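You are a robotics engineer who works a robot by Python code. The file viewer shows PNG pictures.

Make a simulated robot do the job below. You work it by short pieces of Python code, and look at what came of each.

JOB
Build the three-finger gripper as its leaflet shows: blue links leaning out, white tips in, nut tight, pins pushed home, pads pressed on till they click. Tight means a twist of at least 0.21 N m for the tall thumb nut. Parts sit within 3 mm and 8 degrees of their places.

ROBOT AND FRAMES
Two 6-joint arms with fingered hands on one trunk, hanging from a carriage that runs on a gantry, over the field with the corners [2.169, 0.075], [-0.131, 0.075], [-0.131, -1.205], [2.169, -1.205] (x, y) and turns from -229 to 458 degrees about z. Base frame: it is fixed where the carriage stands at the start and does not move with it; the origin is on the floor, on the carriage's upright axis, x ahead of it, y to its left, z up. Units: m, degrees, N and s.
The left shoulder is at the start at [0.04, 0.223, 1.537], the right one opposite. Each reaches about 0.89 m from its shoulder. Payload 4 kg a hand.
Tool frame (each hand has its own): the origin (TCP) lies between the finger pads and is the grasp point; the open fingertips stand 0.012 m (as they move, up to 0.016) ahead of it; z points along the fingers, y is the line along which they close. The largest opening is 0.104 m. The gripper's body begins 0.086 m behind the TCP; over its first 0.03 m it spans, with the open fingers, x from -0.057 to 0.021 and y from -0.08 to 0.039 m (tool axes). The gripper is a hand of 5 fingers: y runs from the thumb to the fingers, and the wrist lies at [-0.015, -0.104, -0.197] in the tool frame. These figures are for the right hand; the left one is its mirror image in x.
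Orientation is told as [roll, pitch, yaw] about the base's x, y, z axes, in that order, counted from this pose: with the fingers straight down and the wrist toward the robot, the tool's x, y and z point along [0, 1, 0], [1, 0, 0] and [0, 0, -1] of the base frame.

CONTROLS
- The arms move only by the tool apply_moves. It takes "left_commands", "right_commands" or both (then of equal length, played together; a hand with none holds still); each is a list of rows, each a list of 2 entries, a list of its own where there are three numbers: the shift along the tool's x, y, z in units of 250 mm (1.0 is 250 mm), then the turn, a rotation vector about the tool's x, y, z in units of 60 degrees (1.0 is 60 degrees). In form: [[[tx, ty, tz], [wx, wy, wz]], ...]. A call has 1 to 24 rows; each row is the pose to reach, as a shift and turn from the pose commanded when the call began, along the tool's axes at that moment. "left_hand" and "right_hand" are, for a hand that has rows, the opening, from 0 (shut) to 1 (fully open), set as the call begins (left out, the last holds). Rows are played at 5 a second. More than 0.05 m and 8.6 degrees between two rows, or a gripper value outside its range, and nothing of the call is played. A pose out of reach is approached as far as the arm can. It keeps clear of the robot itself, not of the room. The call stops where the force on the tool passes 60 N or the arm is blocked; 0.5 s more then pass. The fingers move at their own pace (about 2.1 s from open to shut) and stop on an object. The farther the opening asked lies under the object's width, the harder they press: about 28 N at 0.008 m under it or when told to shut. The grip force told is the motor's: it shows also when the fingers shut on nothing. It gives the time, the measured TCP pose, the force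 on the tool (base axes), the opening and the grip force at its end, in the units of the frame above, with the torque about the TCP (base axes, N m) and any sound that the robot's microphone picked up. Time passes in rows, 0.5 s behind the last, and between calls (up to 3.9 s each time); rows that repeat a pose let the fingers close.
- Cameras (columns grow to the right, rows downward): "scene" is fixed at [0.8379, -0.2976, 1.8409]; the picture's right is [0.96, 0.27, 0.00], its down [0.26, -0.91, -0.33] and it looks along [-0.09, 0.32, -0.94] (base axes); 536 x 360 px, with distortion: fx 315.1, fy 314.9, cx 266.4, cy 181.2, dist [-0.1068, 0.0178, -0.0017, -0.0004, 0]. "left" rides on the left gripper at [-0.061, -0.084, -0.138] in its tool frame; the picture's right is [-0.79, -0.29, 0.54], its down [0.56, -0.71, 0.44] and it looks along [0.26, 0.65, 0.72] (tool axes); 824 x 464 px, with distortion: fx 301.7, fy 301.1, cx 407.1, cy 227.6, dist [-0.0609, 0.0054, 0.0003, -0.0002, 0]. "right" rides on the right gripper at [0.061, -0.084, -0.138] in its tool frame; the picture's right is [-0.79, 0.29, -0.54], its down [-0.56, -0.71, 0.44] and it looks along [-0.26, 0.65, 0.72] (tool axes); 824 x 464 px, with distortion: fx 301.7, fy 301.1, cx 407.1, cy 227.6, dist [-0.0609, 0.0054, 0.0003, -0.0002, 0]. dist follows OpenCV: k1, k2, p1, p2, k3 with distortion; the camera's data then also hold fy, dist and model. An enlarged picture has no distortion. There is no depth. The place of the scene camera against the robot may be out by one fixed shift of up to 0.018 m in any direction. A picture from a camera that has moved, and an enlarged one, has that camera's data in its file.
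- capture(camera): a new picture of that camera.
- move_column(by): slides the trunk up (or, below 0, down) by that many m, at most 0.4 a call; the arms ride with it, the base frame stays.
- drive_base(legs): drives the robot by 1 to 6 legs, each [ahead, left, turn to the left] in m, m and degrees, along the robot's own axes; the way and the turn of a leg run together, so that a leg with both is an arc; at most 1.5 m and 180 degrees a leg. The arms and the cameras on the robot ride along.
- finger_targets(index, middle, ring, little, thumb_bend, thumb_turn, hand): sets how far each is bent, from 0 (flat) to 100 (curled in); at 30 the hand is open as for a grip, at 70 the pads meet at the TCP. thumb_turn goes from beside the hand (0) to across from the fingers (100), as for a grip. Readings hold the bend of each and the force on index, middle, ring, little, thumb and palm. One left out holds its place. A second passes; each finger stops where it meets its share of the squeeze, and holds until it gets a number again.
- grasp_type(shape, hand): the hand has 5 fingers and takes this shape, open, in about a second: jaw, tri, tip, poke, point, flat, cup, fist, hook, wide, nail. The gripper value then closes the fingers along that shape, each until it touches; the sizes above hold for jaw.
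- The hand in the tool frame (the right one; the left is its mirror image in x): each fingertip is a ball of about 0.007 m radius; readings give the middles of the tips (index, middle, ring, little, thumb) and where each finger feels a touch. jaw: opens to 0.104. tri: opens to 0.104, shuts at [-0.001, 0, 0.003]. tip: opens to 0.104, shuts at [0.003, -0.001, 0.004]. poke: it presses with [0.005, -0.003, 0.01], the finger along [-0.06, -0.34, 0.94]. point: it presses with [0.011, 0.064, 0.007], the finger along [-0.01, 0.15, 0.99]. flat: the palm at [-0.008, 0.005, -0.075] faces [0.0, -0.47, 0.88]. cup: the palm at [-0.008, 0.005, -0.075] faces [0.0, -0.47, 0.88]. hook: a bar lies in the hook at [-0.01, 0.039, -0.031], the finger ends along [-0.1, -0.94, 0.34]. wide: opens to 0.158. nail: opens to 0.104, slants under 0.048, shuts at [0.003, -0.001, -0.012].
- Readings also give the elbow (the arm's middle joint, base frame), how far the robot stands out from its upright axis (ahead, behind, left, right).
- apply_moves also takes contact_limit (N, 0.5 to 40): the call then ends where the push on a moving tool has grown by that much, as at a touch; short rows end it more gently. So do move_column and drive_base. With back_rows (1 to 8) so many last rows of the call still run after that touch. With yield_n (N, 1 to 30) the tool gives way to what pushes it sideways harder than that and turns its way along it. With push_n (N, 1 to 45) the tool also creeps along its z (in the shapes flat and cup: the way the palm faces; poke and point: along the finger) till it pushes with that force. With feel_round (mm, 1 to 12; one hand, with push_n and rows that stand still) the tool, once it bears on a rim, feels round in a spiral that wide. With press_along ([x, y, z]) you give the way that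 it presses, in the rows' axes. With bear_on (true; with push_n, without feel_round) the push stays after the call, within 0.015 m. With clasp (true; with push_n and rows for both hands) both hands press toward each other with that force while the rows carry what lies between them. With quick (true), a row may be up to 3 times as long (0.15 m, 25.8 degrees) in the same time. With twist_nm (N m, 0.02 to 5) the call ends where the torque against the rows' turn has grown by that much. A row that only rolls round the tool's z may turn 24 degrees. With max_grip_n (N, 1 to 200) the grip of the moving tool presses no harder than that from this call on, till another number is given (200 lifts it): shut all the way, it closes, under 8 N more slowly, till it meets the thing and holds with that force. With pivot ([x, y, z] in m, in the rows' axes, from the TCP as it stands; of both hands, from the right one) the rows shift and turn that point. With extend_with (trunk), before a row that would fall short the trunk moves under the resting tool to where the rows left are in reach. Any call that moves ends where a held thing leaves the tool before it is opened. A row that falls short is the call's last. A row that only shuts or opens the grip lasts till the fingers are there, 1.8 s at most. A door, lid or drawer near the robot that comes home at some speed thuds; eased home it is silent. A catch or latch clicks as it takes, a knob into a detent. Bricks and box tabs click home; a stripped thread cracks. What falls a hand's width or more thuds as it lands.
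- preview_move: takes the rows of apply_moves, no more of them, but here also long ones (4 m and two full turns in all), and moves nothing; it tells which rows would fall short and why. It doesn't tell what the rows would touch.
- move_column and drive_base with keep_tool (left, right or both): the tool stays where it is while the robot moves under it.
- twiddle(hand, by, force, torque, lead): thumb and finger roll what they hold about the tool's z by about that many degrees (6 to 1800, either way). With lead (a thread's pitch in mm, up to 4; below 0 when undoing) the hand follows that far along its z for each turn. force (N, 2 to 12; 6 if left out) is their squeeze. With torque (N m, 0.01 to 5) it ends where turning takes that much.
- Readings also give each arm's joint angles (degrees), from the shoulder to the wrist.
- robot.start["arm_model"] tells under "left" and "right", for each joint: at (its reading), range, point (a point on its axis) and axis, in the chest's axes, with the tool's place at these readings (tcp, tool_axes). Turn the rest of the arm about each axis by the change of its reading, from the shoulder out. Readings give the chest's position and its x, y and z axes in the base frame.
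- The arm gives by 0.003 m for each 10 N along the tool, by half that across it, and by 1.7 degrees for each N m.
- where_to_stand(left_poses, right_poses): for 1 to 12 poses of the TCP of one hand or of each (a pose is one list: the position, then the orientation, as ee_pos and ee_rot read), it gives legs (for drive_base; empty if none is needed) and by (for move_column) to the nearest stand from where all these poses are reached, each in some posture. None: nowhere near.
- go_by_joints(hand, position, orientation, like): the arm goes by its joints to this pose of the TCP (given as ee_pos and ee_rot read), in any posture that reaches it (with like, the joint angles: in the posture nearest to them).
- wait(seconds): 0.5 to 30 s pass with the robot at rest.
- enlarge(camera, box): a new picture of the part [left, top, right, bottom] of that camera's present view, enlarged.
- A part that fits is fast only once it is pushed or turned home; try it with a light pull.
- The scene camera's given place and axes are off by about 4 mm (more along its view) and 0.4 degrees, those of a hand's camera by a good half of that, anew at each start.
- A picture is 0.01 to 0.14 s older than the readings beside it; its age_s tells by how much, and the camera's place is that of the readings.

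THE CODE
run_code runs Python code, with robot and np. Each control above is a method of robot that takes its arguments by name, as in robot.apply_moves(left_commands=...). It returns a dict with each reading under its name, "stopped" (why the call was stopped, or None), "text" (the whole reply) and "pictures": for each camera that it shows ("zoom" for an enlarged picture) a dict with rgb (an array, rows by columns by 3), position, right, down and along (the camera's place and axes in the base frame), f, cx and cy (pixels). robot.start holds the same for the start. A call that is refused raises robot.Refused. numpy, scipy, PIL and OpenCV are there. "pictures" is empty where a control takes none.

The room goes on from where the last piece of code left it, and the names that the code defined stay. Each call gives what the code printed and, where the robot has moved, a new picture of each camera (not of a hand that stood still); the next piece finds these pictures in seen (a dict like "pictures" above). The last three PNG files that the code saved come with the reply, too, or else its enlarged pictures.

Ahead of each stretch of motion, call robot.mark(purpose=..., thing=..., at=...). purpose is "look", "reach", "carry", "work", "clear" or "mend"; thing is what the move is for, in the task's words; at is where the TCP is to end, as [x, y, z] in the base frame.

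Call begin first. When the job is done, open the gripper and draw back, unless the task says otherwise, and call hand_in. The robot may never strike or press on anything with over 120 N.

Request:
begin()

```text
The code runs in /workdir/runs/start0.
time: 0.0
left_ee_pos: [0.5454, 0.3002, 1.1263]
left_ee_rot: [0.0, 0.0, -0.1]
left_force: [0.2, -0.2, 1.1]
left_moment: [0.03, 0.0, 0.0]
left_finger_gap: 0.1036
left_finger_force: 0.1
left_shape: jaw
left_bend: [30.0, 30.0, 30.0, 30.0, 30.0, 98.0]
left_finger forces: [0.0, 0.0, 0.0, 0.0, 0.0, 0.0]
left_fingertips: [[-0.0112, 0.058, 0.0029], [0.0094, 0.0592, 0.0037], [0.0308, 0.0587, 0.0002], [0.0545, 0.0552, -0.0182], [-0.001, -0.0595, 0.0019]]
left_joint angles: [13.7, 5.7, 0.0, 103.0, 5.3, -79.6, 1.3]
left_elbow: [0.152, 0.2543, 1.2128]
right_ee_pos: [0.5998, -0.166, 0.9823]
right_ee_rot: [0.0, 0.0, 0.0]
right_force: [0.0, 0.1, 0.2]
right_moment: [-0.02, 0.0, 0.0]
right_finger_gap: 0.1034
right_finger_force: 0.0
right_shape: jaw
right_bend: [30.0, 30.0, 30.0, 30.0, 30.0, 98.0]
right_finger forces: [0.0, 0.1, 0.1, 0.0, 0.0, 0.0]
right_fingertips: [[0.0112, 0.0576, 0.003], [-0.0099, 0.0596, 0.0041], [-0.0303, 0.0594, -0.0001], [-0.0545, 0.0551, -0.0181], [-0.0004, -0.0591, 0.0009]]
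right_joint angles: [20.6, -11.8, 0.0, 63.5, -15.4, -47.8, 7.1]
right_elbow: [0.1867, -0.1536, 1.2345]
trunk travel left (down, up): [-0.71, 0.09]
robot x, y, heading: [0.0019, -0.0018, 0.1]
stands out: [0.676, 0.094, 0.363, 0.289]
chest position: [0.0005, 0.0004, 1.5369]
chest axes: [[1.0, 0.0, 0.0], [0.0, 1.0, 0.0], [0.0, 0.0, 1.0]]
at 0 s; pictures: scene, right, left
```

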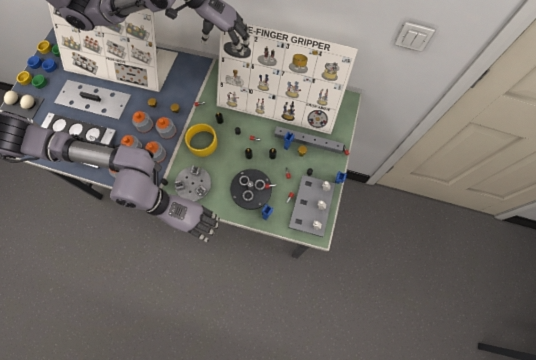

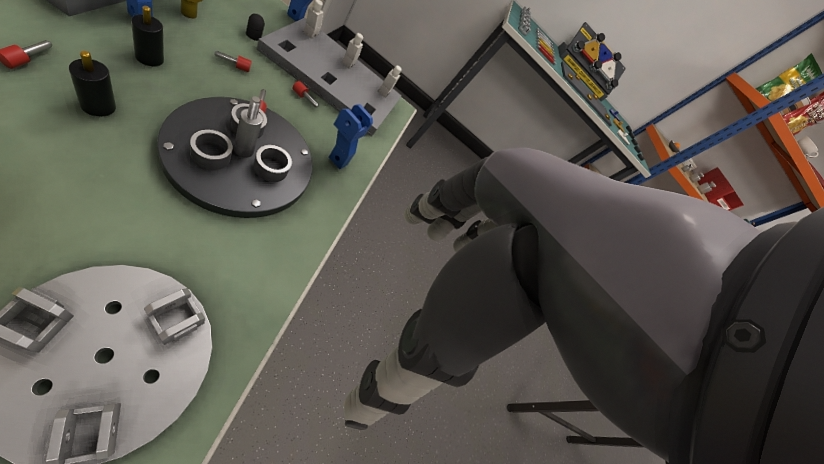

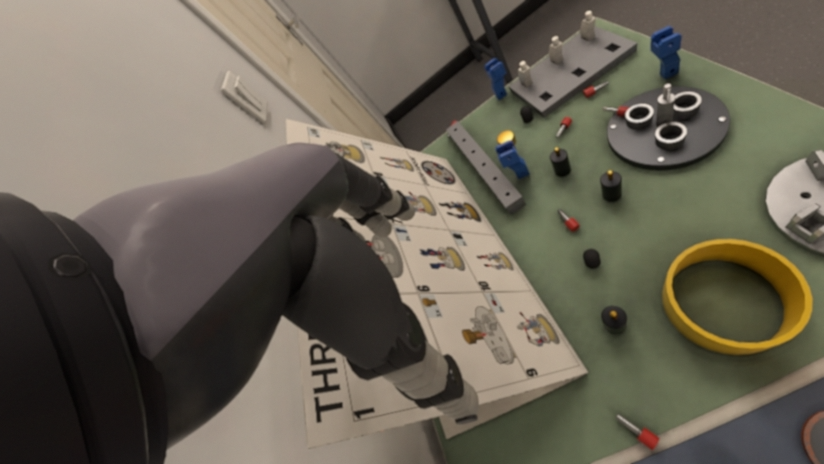

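```python
from PIL import Image
import cv2
print(robot.start.keys())
for k,v in robot.start['pictures'].items():
    print(k,{a:b for a,b in v.items() if a!='rgb'})
print(robot.start['arm_model'])
def sv(r,name,key='zoom',s=1):
    im=Image.fromarray(r['pictures'][key]['rgb'])
    if s!=1: im=im.resize((int(im.width*s),int(im.height*s)),Image.LANCZOS)
    im.save(name); return r['pictures'][key]
z=robot.enlarge(camera='scene',box=[210,20,365,140]); p=sv(z,'a.png'); print(p['rgb'].shape, z['text'])
z=robot.enlarge(camera='scene',box=[160,95,360,255]); sv(z,'b.png')
```

```text
dict_keys(['stopped', 'text', 'time', 'left_ee_pos', 'left_ee_rot', 'left_force', 'left_moment', 'left_finger_gap', 'left_finger_force', 'left_shape', 'left_bend', 'left_finger forces', 'left_fingertips', 'left_joint angles', 'left_elbow', 'right_ee_pos', 'right_ee_rot', 'right_force', 'right_moment', 'right_finger_gap', 'right_finger_force', 'right_shape', 'right_bend', 'right_finger forces', 'right_fingertips', 'right_joint angles', 'right_elbow', 'trunk travel left (down, up)', 'robot x, y, heading', 'stands out', 'chest position', 'chest axes', 'pictures', 'arm_model'])
scene {'position': array([ 0.8379, -0.2976,  1.8409]), 'right': array([0.9617, 0.2743, 0.    ]), 'down': array([ 0.2585, -0.9065, -0.3338]), 'along': array([-0.0916,  0.321 , -0.9426]), 'f': 315.1, 'cx': 266.4, 'cy': 181.2, 'fy': 314.9, 'dist': array([-0.1068,  0.0178, -0.0017, -0.0004,  0.    ]), 'model': 'radial', 'age_s': 0.114}
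right {'position': array([ 0.5174, -0.1058,  1.1189]), 'right': array([ 0.2886, -0.7888,  0.5426]), 'down': array([-0.7058, -0.5582, -0.4361]), 'along': array([ 0.6469, -0.2571, -0.7179]), 'f': 301.7, 'cx': 407.1, 'cy': 227.6, 'fy': 301.1, 'dist': array([-0.0609,  0.0054,  0.0003, -0.0002,  0.    ]), 'model': 'radial', 'age_s': 0.112}
left {'position': array([0.4624, 0.2404, 1.2648]), 'right': array([-0.288 , -0.7886, -0.5434]), 'down': array([-0.7052,  0.5585, -0.4368]), 'along': array([ 0.6479,  0.2574, -0.7169]), 'f': 301.7, 'cx': 407.1, 'cy': 227.6, 'fy': 301.1, 'dist': array([-0.0609,  0.0054,  0.0003, -0.0002,  0.    ]), 'model': 'radial', 'age_s': 0.105}
{'left': {'at': [13.67, 5.66, 0.0, 103.04, 5.29, -79.64, 1.29], 'range': [[-66.0, 170.0], [-23.0, 147.0], [0.0, 0.0], [2.0, 144.0], [-164.0, 164.0], [-115.0, 115.0], [-172.0, 172.0]], 'point': [[0.04, 0.1524, 0.0], [0.04, 0.223, 0.0], [0.0643, 0.2332, -0.0998], [0.1503, 0.2569, -0.3256], [0.2522, 0.2576, -0.3082], [0.441, 0.3155, -0.2132], [0.4741, 0.3155, -0.2571]], 'axis': [[0.0, -1.0, 0.0], [0.9717, 0.0, 0.2363], [0.0, 0.0, 0.0], [0.0233, -0.9951, -0.0957], [-0.8936, 0.0222, -0.4483], [-0.0181, -0.9997, -0.0135], [-0.6018, 0.0002, 0.7986]], 'slides': [False, False, False, False, False, False, False], 'tcp': [0.5455, 0.3005, -0.4104], 'tool_axes': [[0.0001, 1.0, -0.0001], [1.0, -0.0001, 0.0], [0.0, -0.0001, -1.0]]}, 'right': {'at': [20.58, -11.81, 0.0, 63.52, -15.35, -47.81, 7.07], 'range': [[-66.0, 170.0], [-23.0, 147.0], [0.0, 0.0], [2.0, 144.0], [-164.0, 164.0], [-115.0, 115.0], [-172.0, 172.0]], 'point': [[0.04, -0.1523, 0.0], [0.04, -0.223, 0.0], [0.0755, -0.2019, -0.0946], [0.1867, -0.1526, -0.3047], [0.2814, -0.138, -0.3435], [0.4958, -0.1809, -0.3586], [0.5289, -0.1809, -0.4026]], 'axis': [[0.0, -1.0, 0.0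], [-0.9362, 0.0, -0.3515], [0.0, 0.0, 0.0], [0.0719, -0.9788, -0.1916], [0.9914, 0.0912, -0.0939], [0.0983, -0.9924, 0.0739], [0.6018, 0.0001, -0.7986]], 'slides': [False, False, False, False, False, False, False], 'tcp': [0.6003, -0.1659, -0.5559], 'tool_axes': [[0.0, 1.0, 0.0002], [1.0, 0.0, 0.0], [0.0, 0.0002, -1.0]]}}
(357, 536, 3) 2.84 times; it has an f, cx and cy of its own
at 0 s; pictures: a.png, b.png
```

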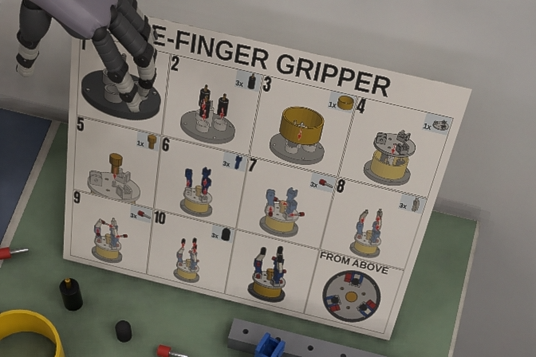

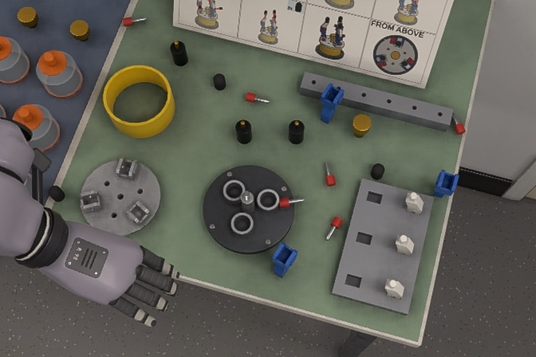

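```python
def zm(cam,box,name=None,s=1):
    z=robot.enlarge(camera=cam,box=box)
    p=z['pictures']['zoom']
    if name: sv(z,name,s=s)
    return p
ims=[]
for box in ([218,35,292,85],[280,35,354,85],[218,62,292,112],[280,66,354,116],[215,80,289,130],[275,88,349,138]):
    ims.append(zm('scene',box)['rgb'])
for i in range(3):
    Image.fromarray(np.hstack(ims[2*i:2*i+2])).resize((1800,600),Image.LANCZOS).save(f'l{i}.png')
```

```text
at 0 s; pictures: l0.png, l1.png, l2.png
```

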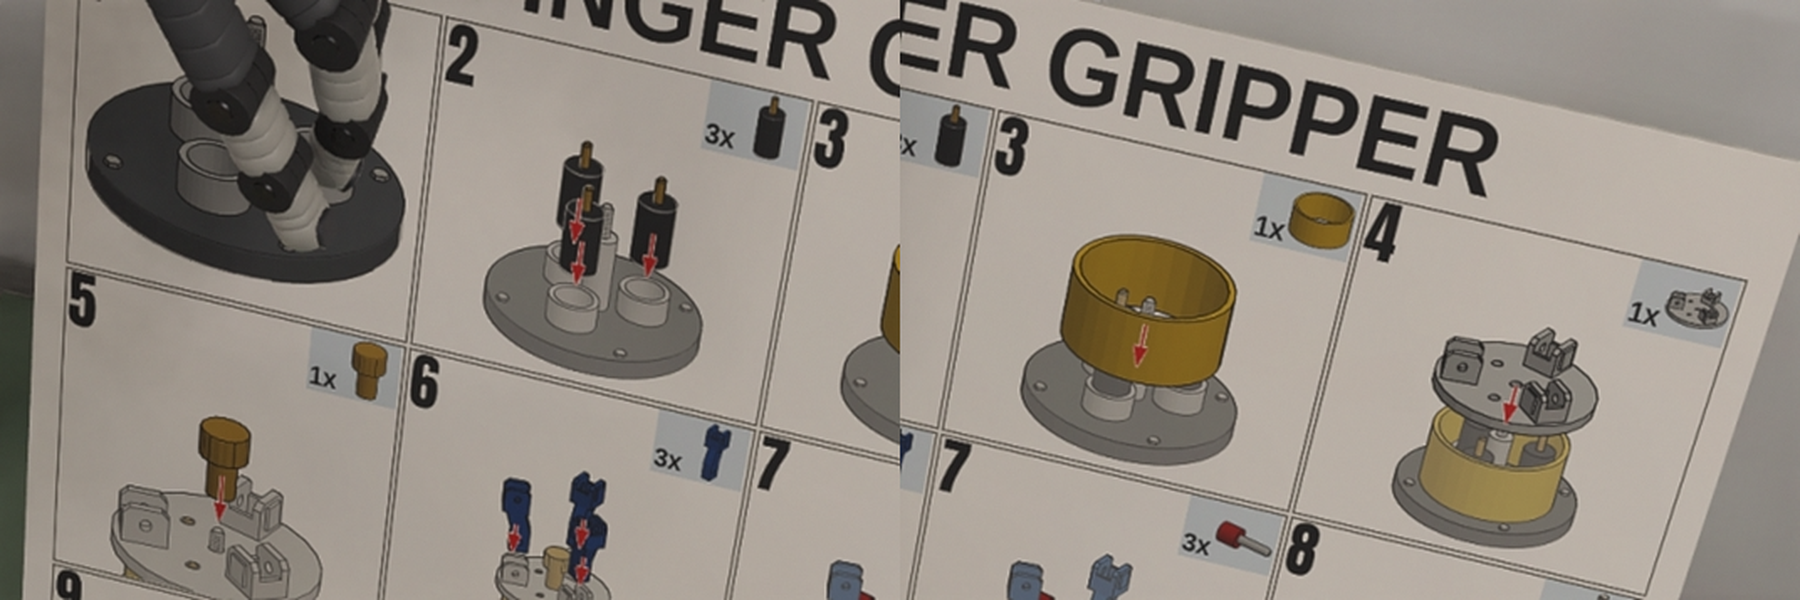

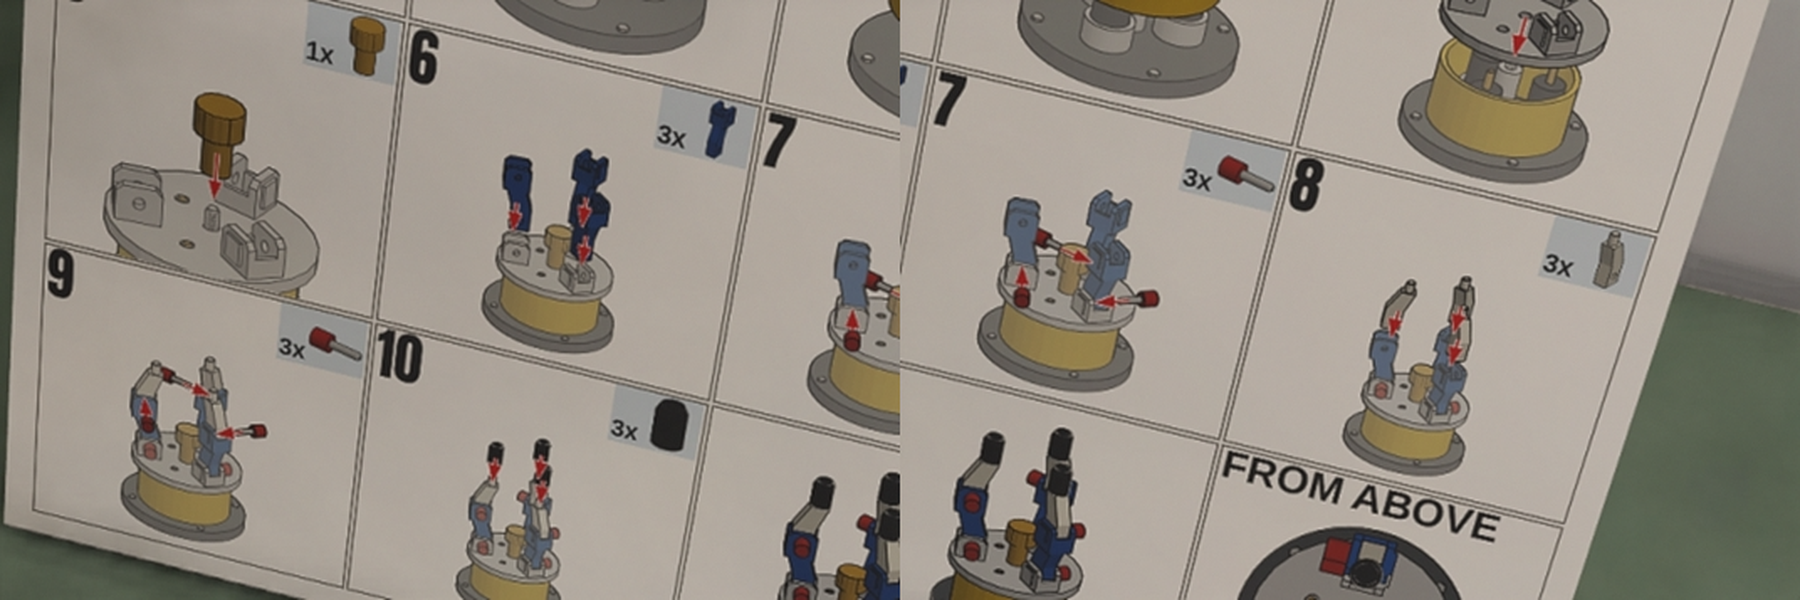

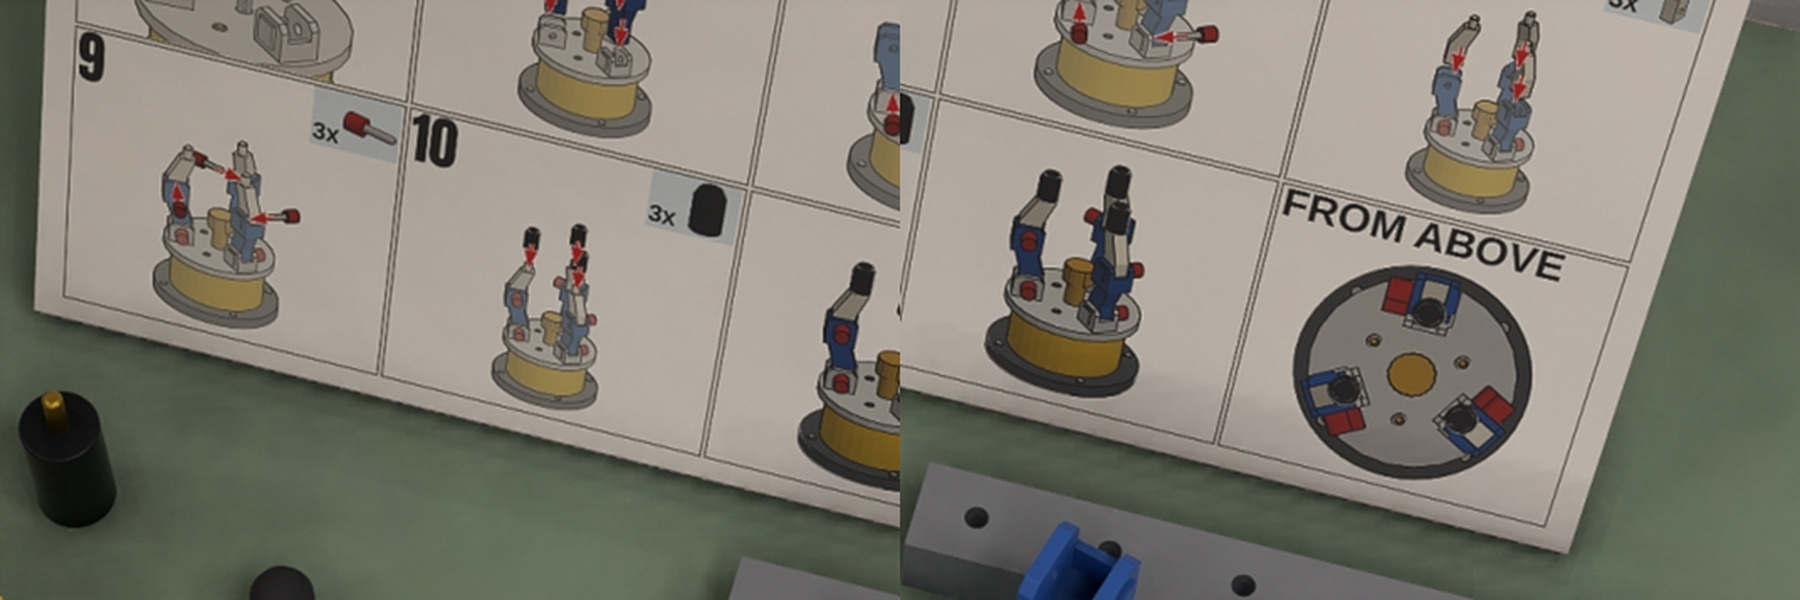

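```python
Z={}
boxes={'base':[210,155,299,215],'plate':[155,152,244,212],'ring':[165,95,254,155],'mid':[230,115,319,175],'right':[275,125,364,185],'rack':[265,172,354,232]}
for k,b in boxes.items(): Z[k]=zm('scene',b)
ks=list(Z)
for i in range(3):
    Image.fromarray(np.hstack([Z[ks[2*i]]['rgb'],Z[ks[2*i+1]]['rgb']])).resize((2144,720),Image.LANCZOS).save(f'l{i}.png')
print({k:(v['rgb'].shape,v['f'],v['cx'],v['cy']) for k,v in Z.items()}); print({a:b for a,b in Z['base'].items() if a!='rgb'})
```

```text
{'base': ((357, 536, 3), 1869.7, 339.0, 155.7), 'plate': ((357, 536, 3), 1850.0, 665.4, 173.5), 'ring': ((357, 536, 3), 1830.6, 603.6, 509.7), 'mid': ((357, 536, 3), 1864.0, 219.6, 394.2), 'right': ((357, 536, 3), 1852.8, -48.4, 334.6), 'rack': ((357, 536, 3), 1852.8, 11.2, 54.5)}
{'position': array([ 0.8379, -0.2976,  1.8409]), 'right': array([0.9617, 0.2743, 0.    ]), 'down': array([ 0.2585, -0.9065, -0.3338]), 'along': array([-0.0916,  0.321 , -0.9426]), 'f': 1869.7, 'cx': 339.0, 'cy': 155.7, 'age_s': 0.114}
at 0 s; pictures: none, as the robot has not moved
```

View /workdir/runs/start0/l0.png

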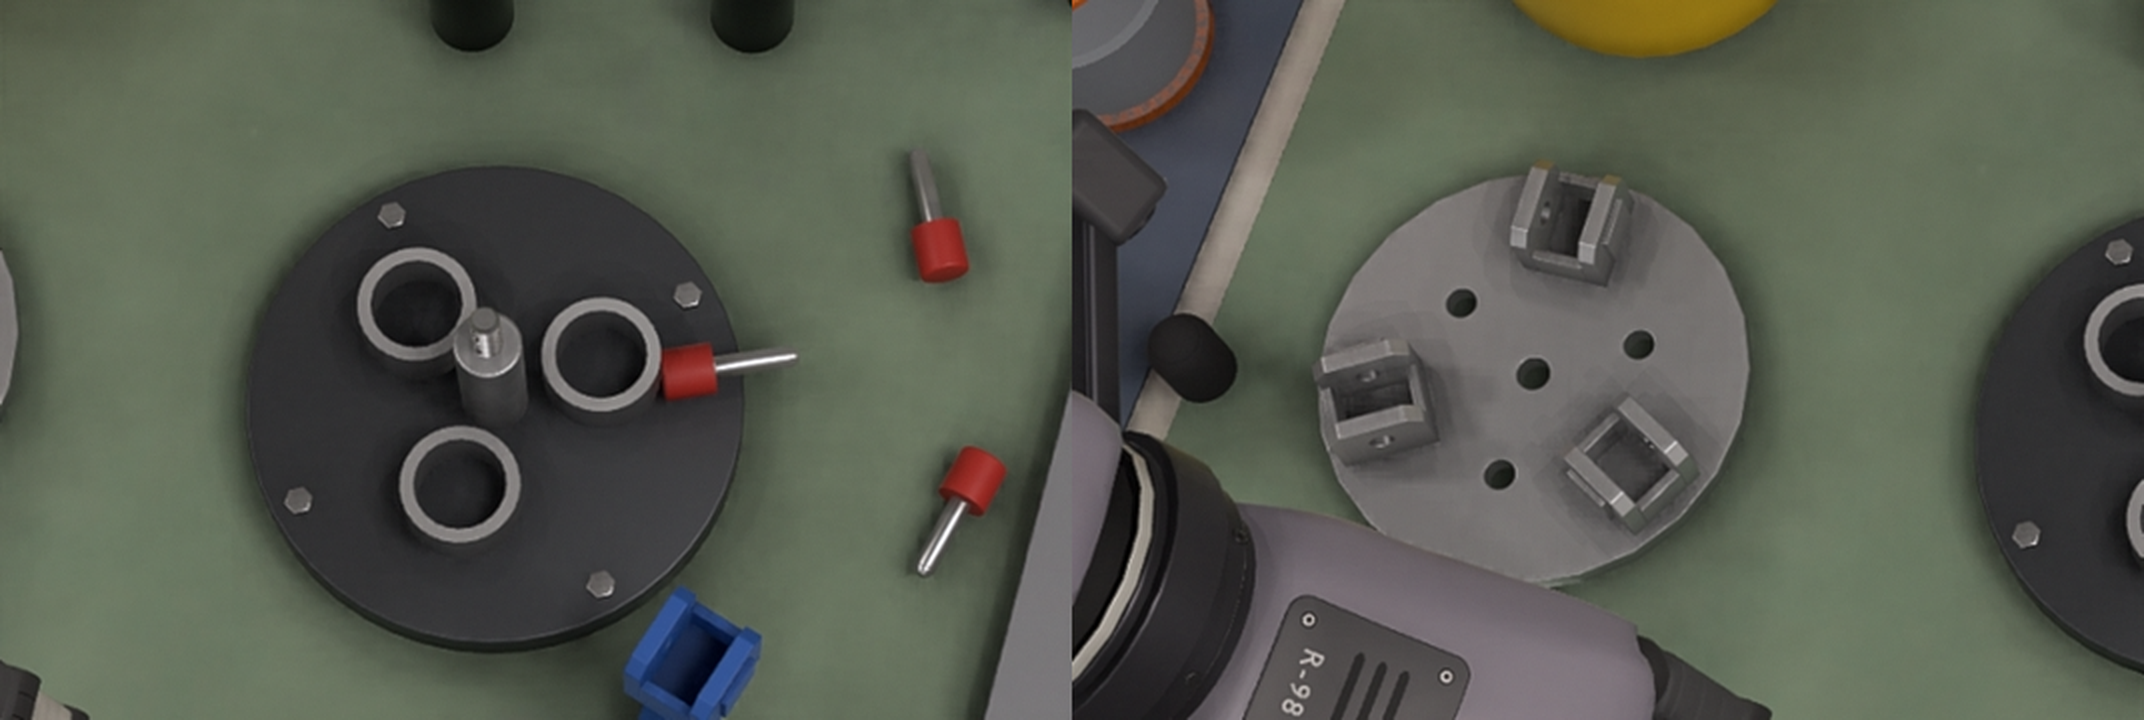

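View /workdir/runs/start0/l1.png

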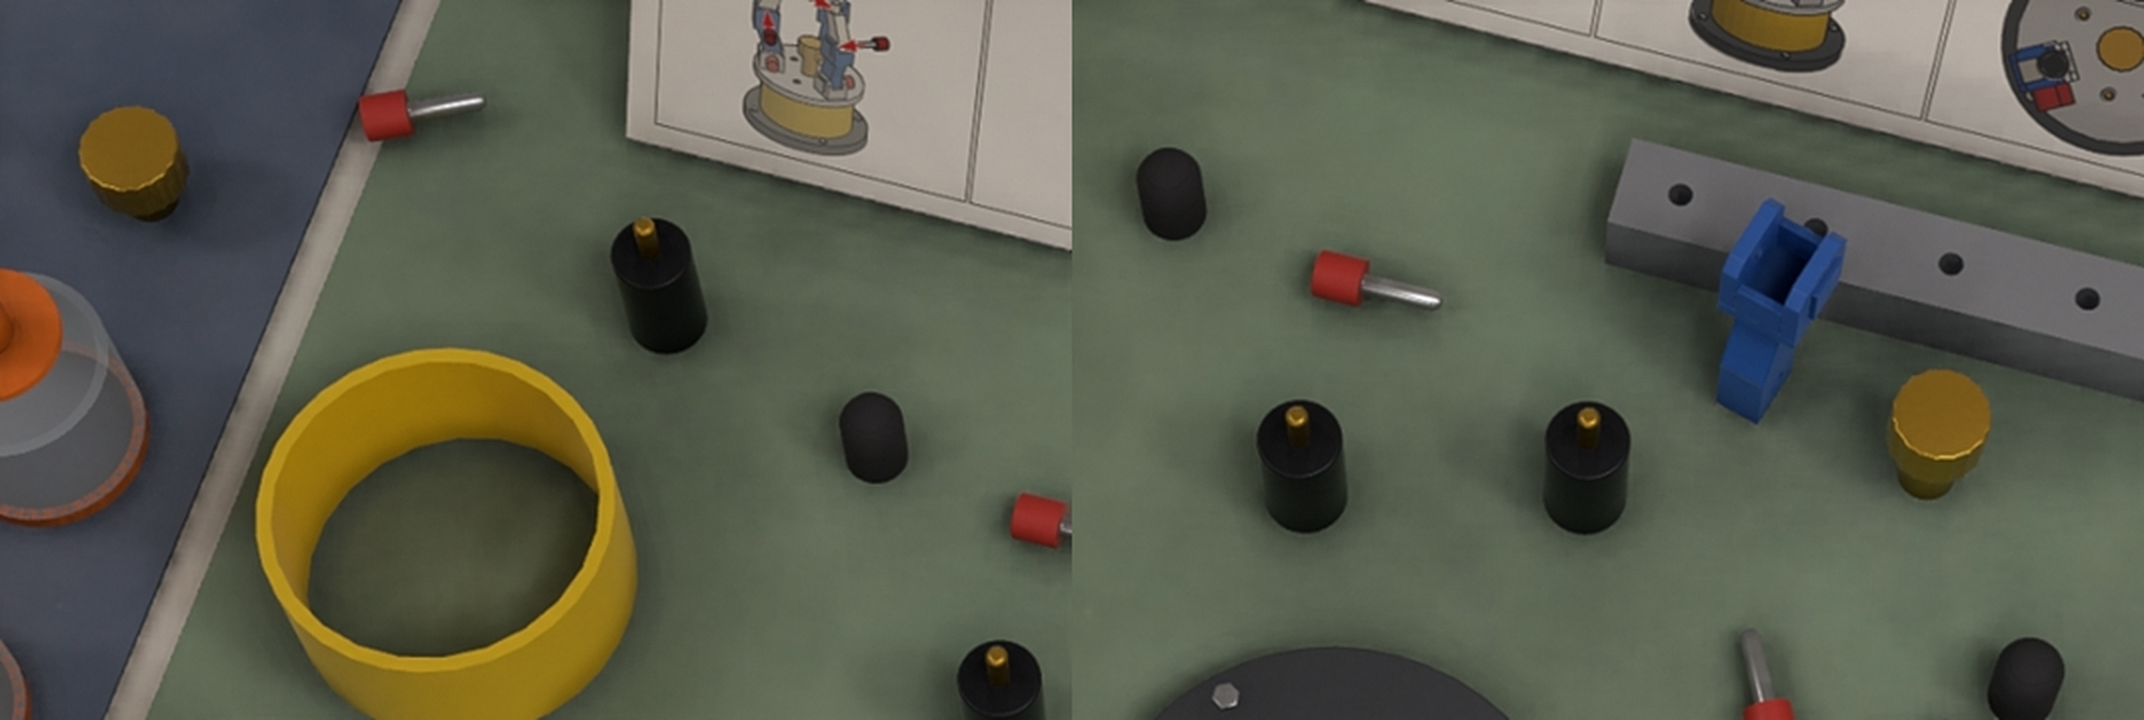

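View /workdir/runs/start0/l2.png

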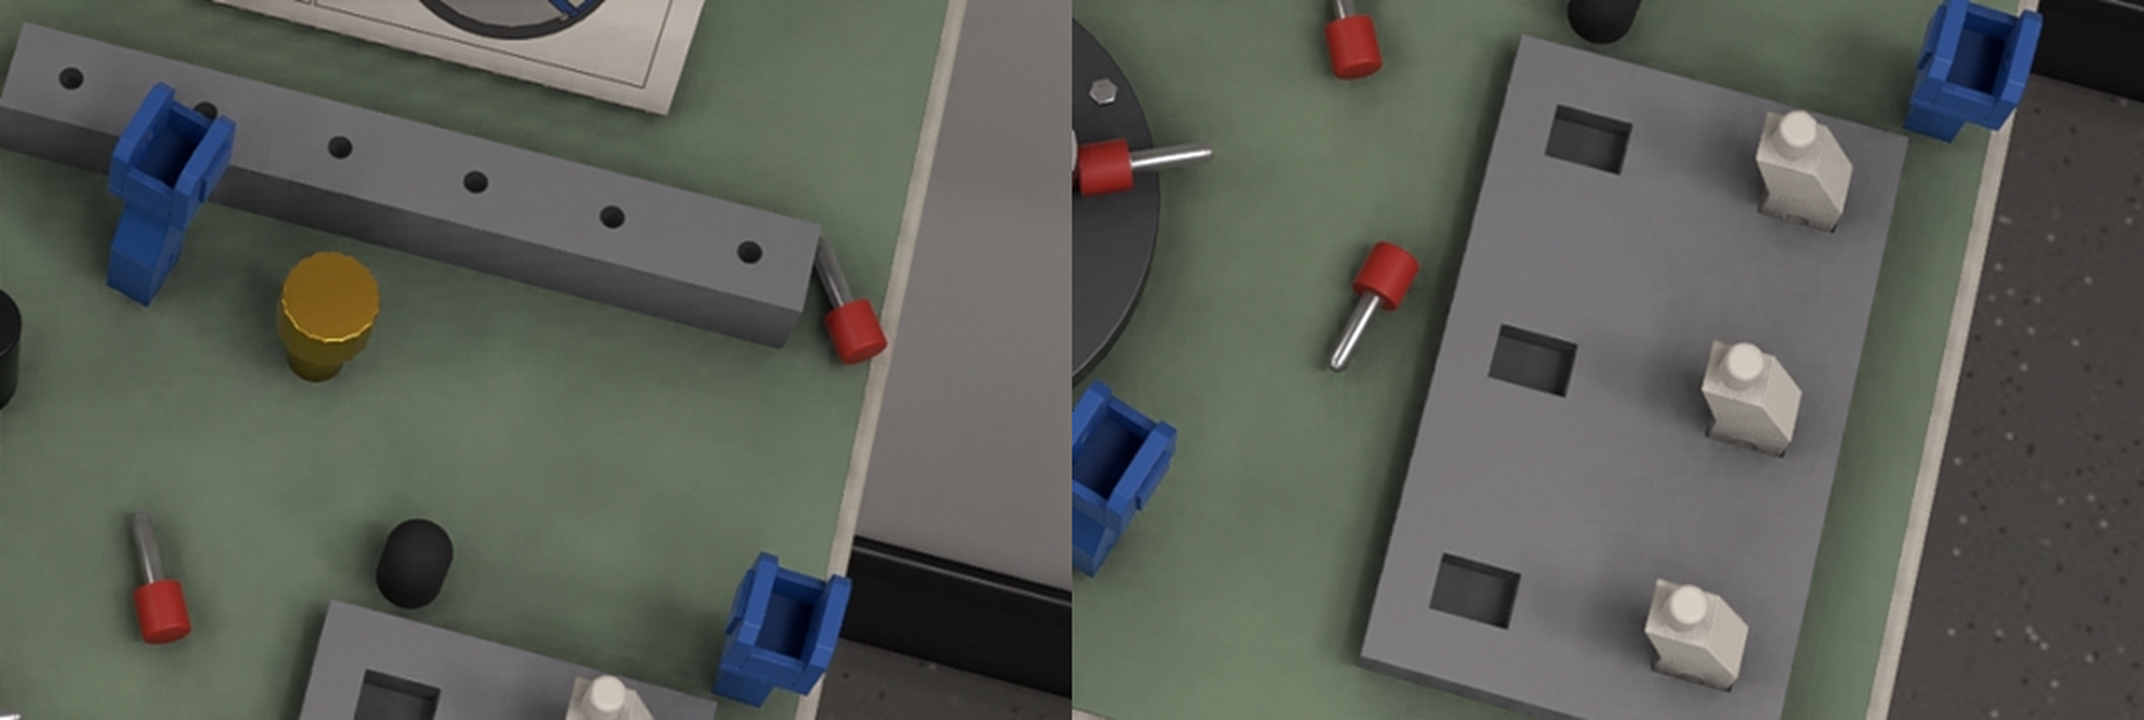

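```python
Z['r_base']=zm('right',[140,70,340,220]); Z['r_plate']=zm('right',[0,260,240,464]); Z['r_rack']=zm('right',[220,0,420,180])
Z['l_base']=zm('left',[590,20,770,180])
for k in ['r_base','r_plate','r_rack']:
    Image.fromarray(Z[k]['rgb']).resize((Z[k]['rgb'].shape[1]*2,Z[k]['rgb'].shape[0]*2),Image.LANCZOS).save(k+'.png'); print(Z[k]['rgb'].shape,Z[k]['f'])
```

```text
(460, 824, 3) 858.9
(460, 824, 3) 572.3
(460, 824, 3) 712.0
at 0 s; pictures: r_base.png, r_plate.png, r_rack.png
```

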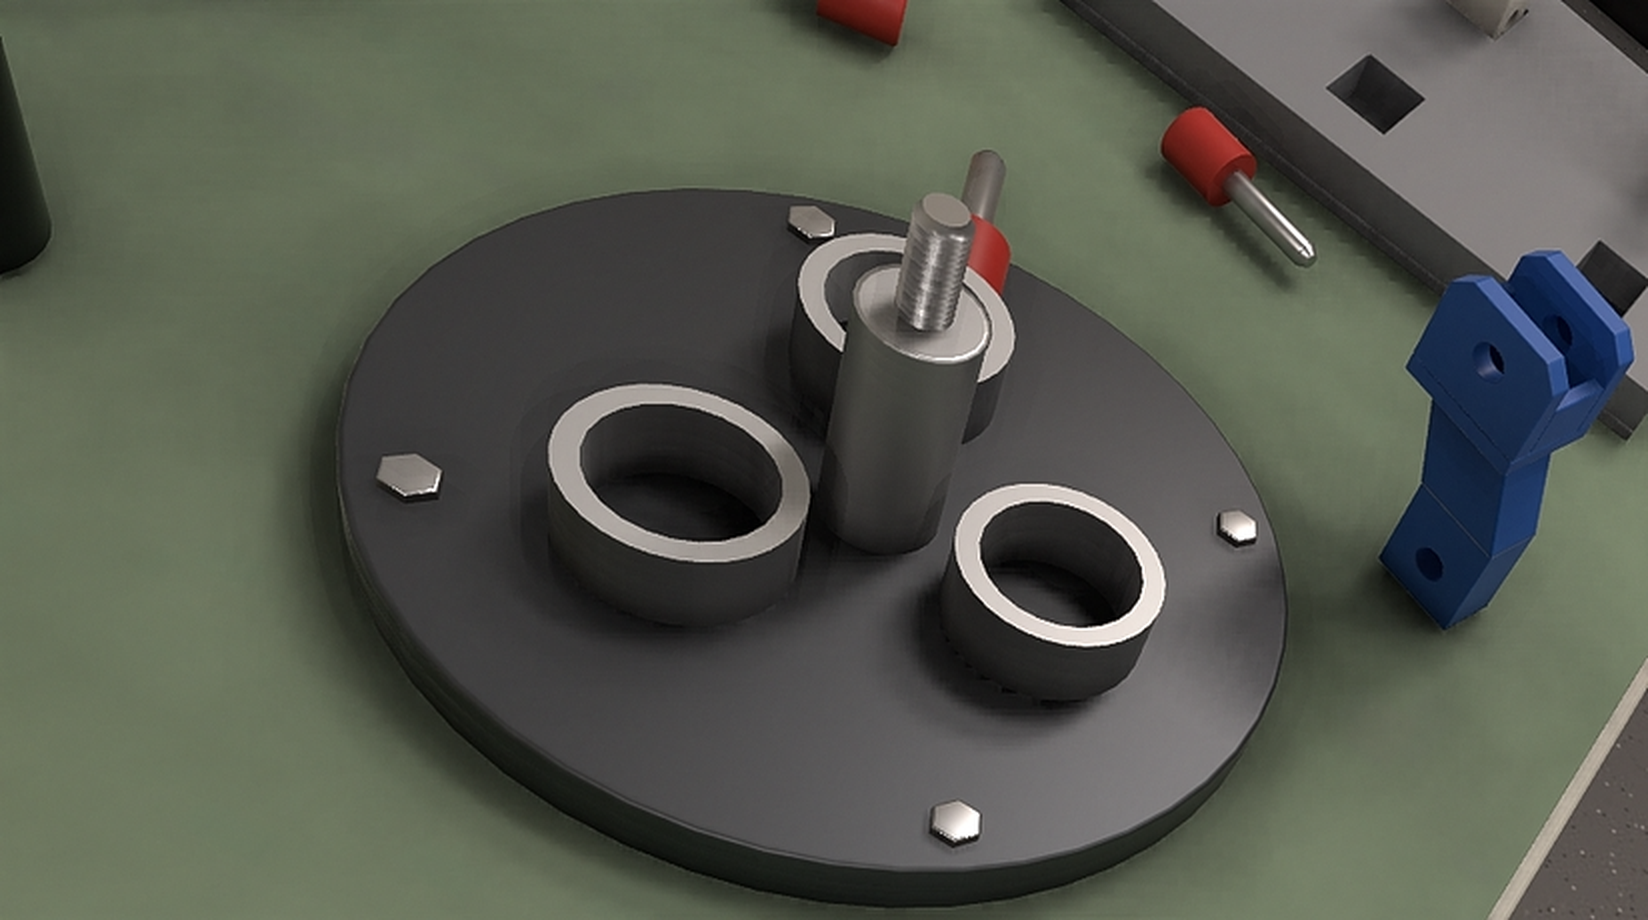

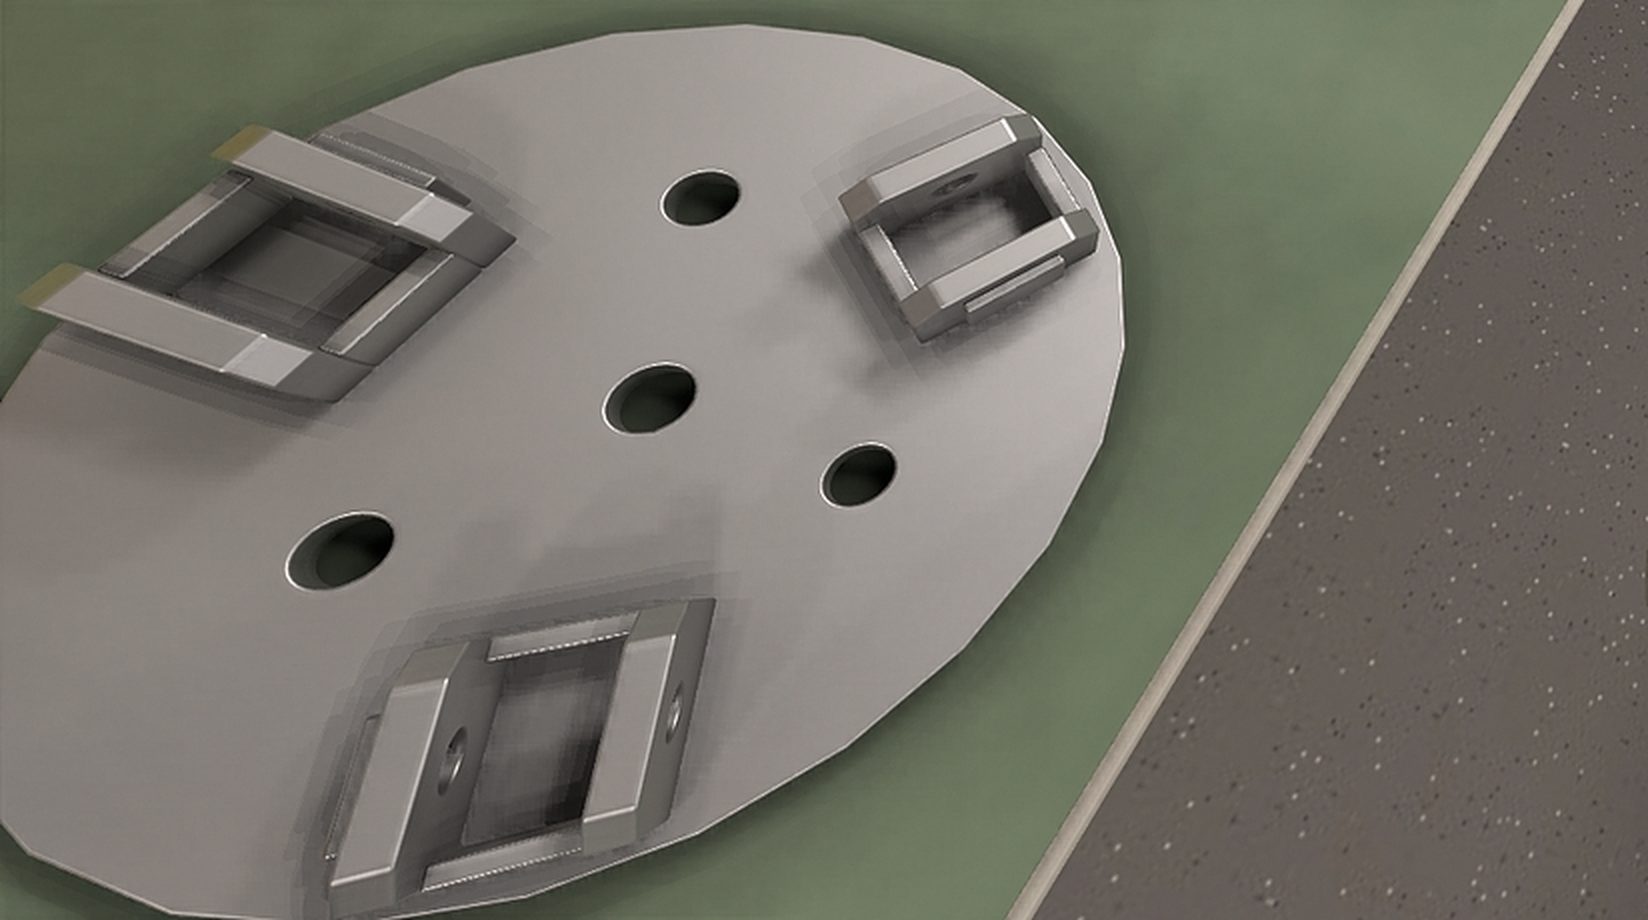

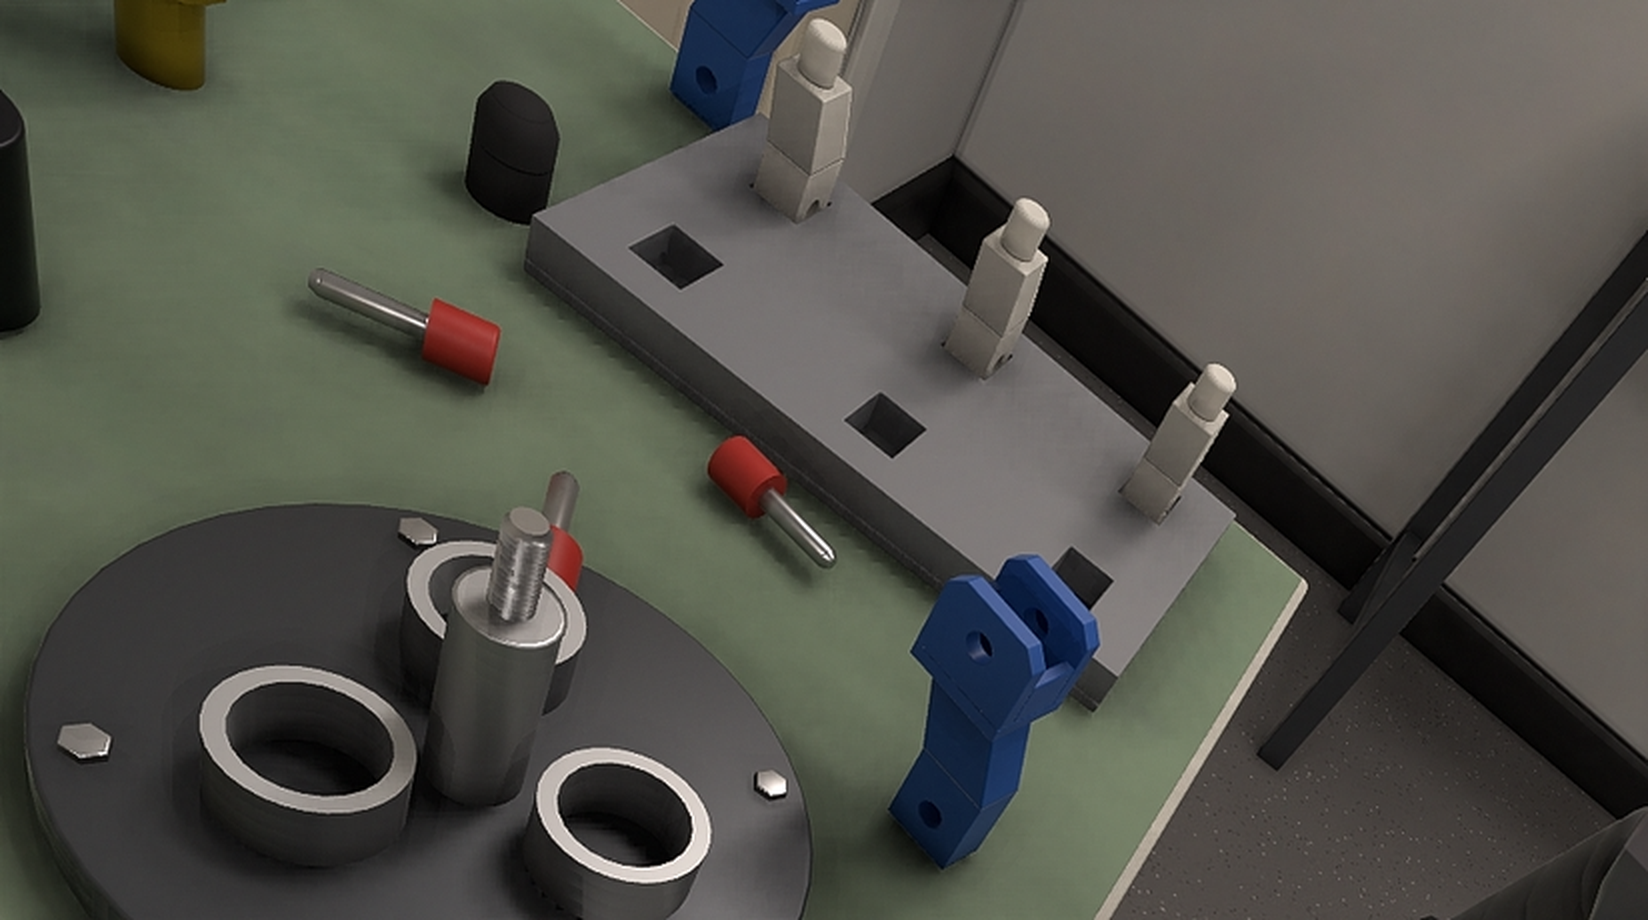

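```python
import itertools, os
_cnt=itertools.count()
def show(img,s=2,tag='v'):
    if isinstance(img,dict): img=img['rgb']
    n=f'{tag}{next(_cnt)}.png'
    im=Image.fromarray(np.asarray(img).astype(np.uint8))
    if s!=1: im=im.resize((int(im.width*s),int(im.height*s)),Image.LANCZOS)
    im.save(n); return n
def camR(p):
    R=np.array([p['right'],p['down'],p['along']],float).T
    U,_,Vt=np.linalg.svd(R); return U@Vt
def ray(p,u,v,s=1):
    u=(u+0.5)/s-0.5; v=(v+0.5)/s-0.5
    fy=p.get('fy',p['f'])
    if 'dist' in p and p['dist'] is not None:
        K=np.array([[p['f'],0,p['cx']],[0,fy,p['cy']],[0,0,1.]])
        x,y=cv2.undistortPointsIter(np.array([[[u,v]]],float),K,np.array(p['dist'],float),None,None,(3,50,1e-9)).ravel()
    else: x=(u-p['cx'])/p['f']; y=(v-p['cy'])/fy
    d=camR(p)@np.array([x,y,1.]); return np.array(p['position'],float),d/np.linalg.norm(d)
def proj(p,P,s=1):
    P=np.atleast_2d(np.array(P,float)); c=(P-np.array(p['position']))@camR(p)
    x=c[:,0]/c[:,2]; y=c[:,1]/c[:,2]
    if 'dist' in p and p['dist'] is not None:
        k1,k2,p1,p2,k3=p['dist']; r2=x*x+y*y; g=1+k1*r2+k2*r2*r2+k3*r2**3
        x,y=x*g+2*p1*x*y+p2*(r2+2*x*x), y*g+p1*(r2+2*y*y)+2*p2*x*y
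    uv=np.c_[p['f']*x+p['cx'],p.get('fy',p['f'])*y+p['cy']]
    return (uv+0.5)*s-0.5
def onz(p,u,v,z,s=1):
    o,d=ray(p,u,v,s); return o+d*(z-o[2])/d[2]
def tri(rays):
    A=np.zeros((3,3)); b=np.zeros(3)
    for o,d in rays:
        M=np.eye(3)-np.outer(d,d); A+=M; b+=M@o
    P=np.linalg.solve(A,b)
    return P,[round(float(np.linalg.norm(np.cross(P-o,d)))*1000,2) for o,d in rays]
np.set_printoptions(precision=4,suppress=True,linewidth=160)
show(Z['l_base'])
Z['l_mid']=zm('left',[440,20,640,200]); show(Z['l_mid'])
Z['r_mid']=zm('right',[0,0,230,130]); show(Z['r_mid'])
```

```text
at 0 s; pictures: v0.png, v1.png, v2.png
```

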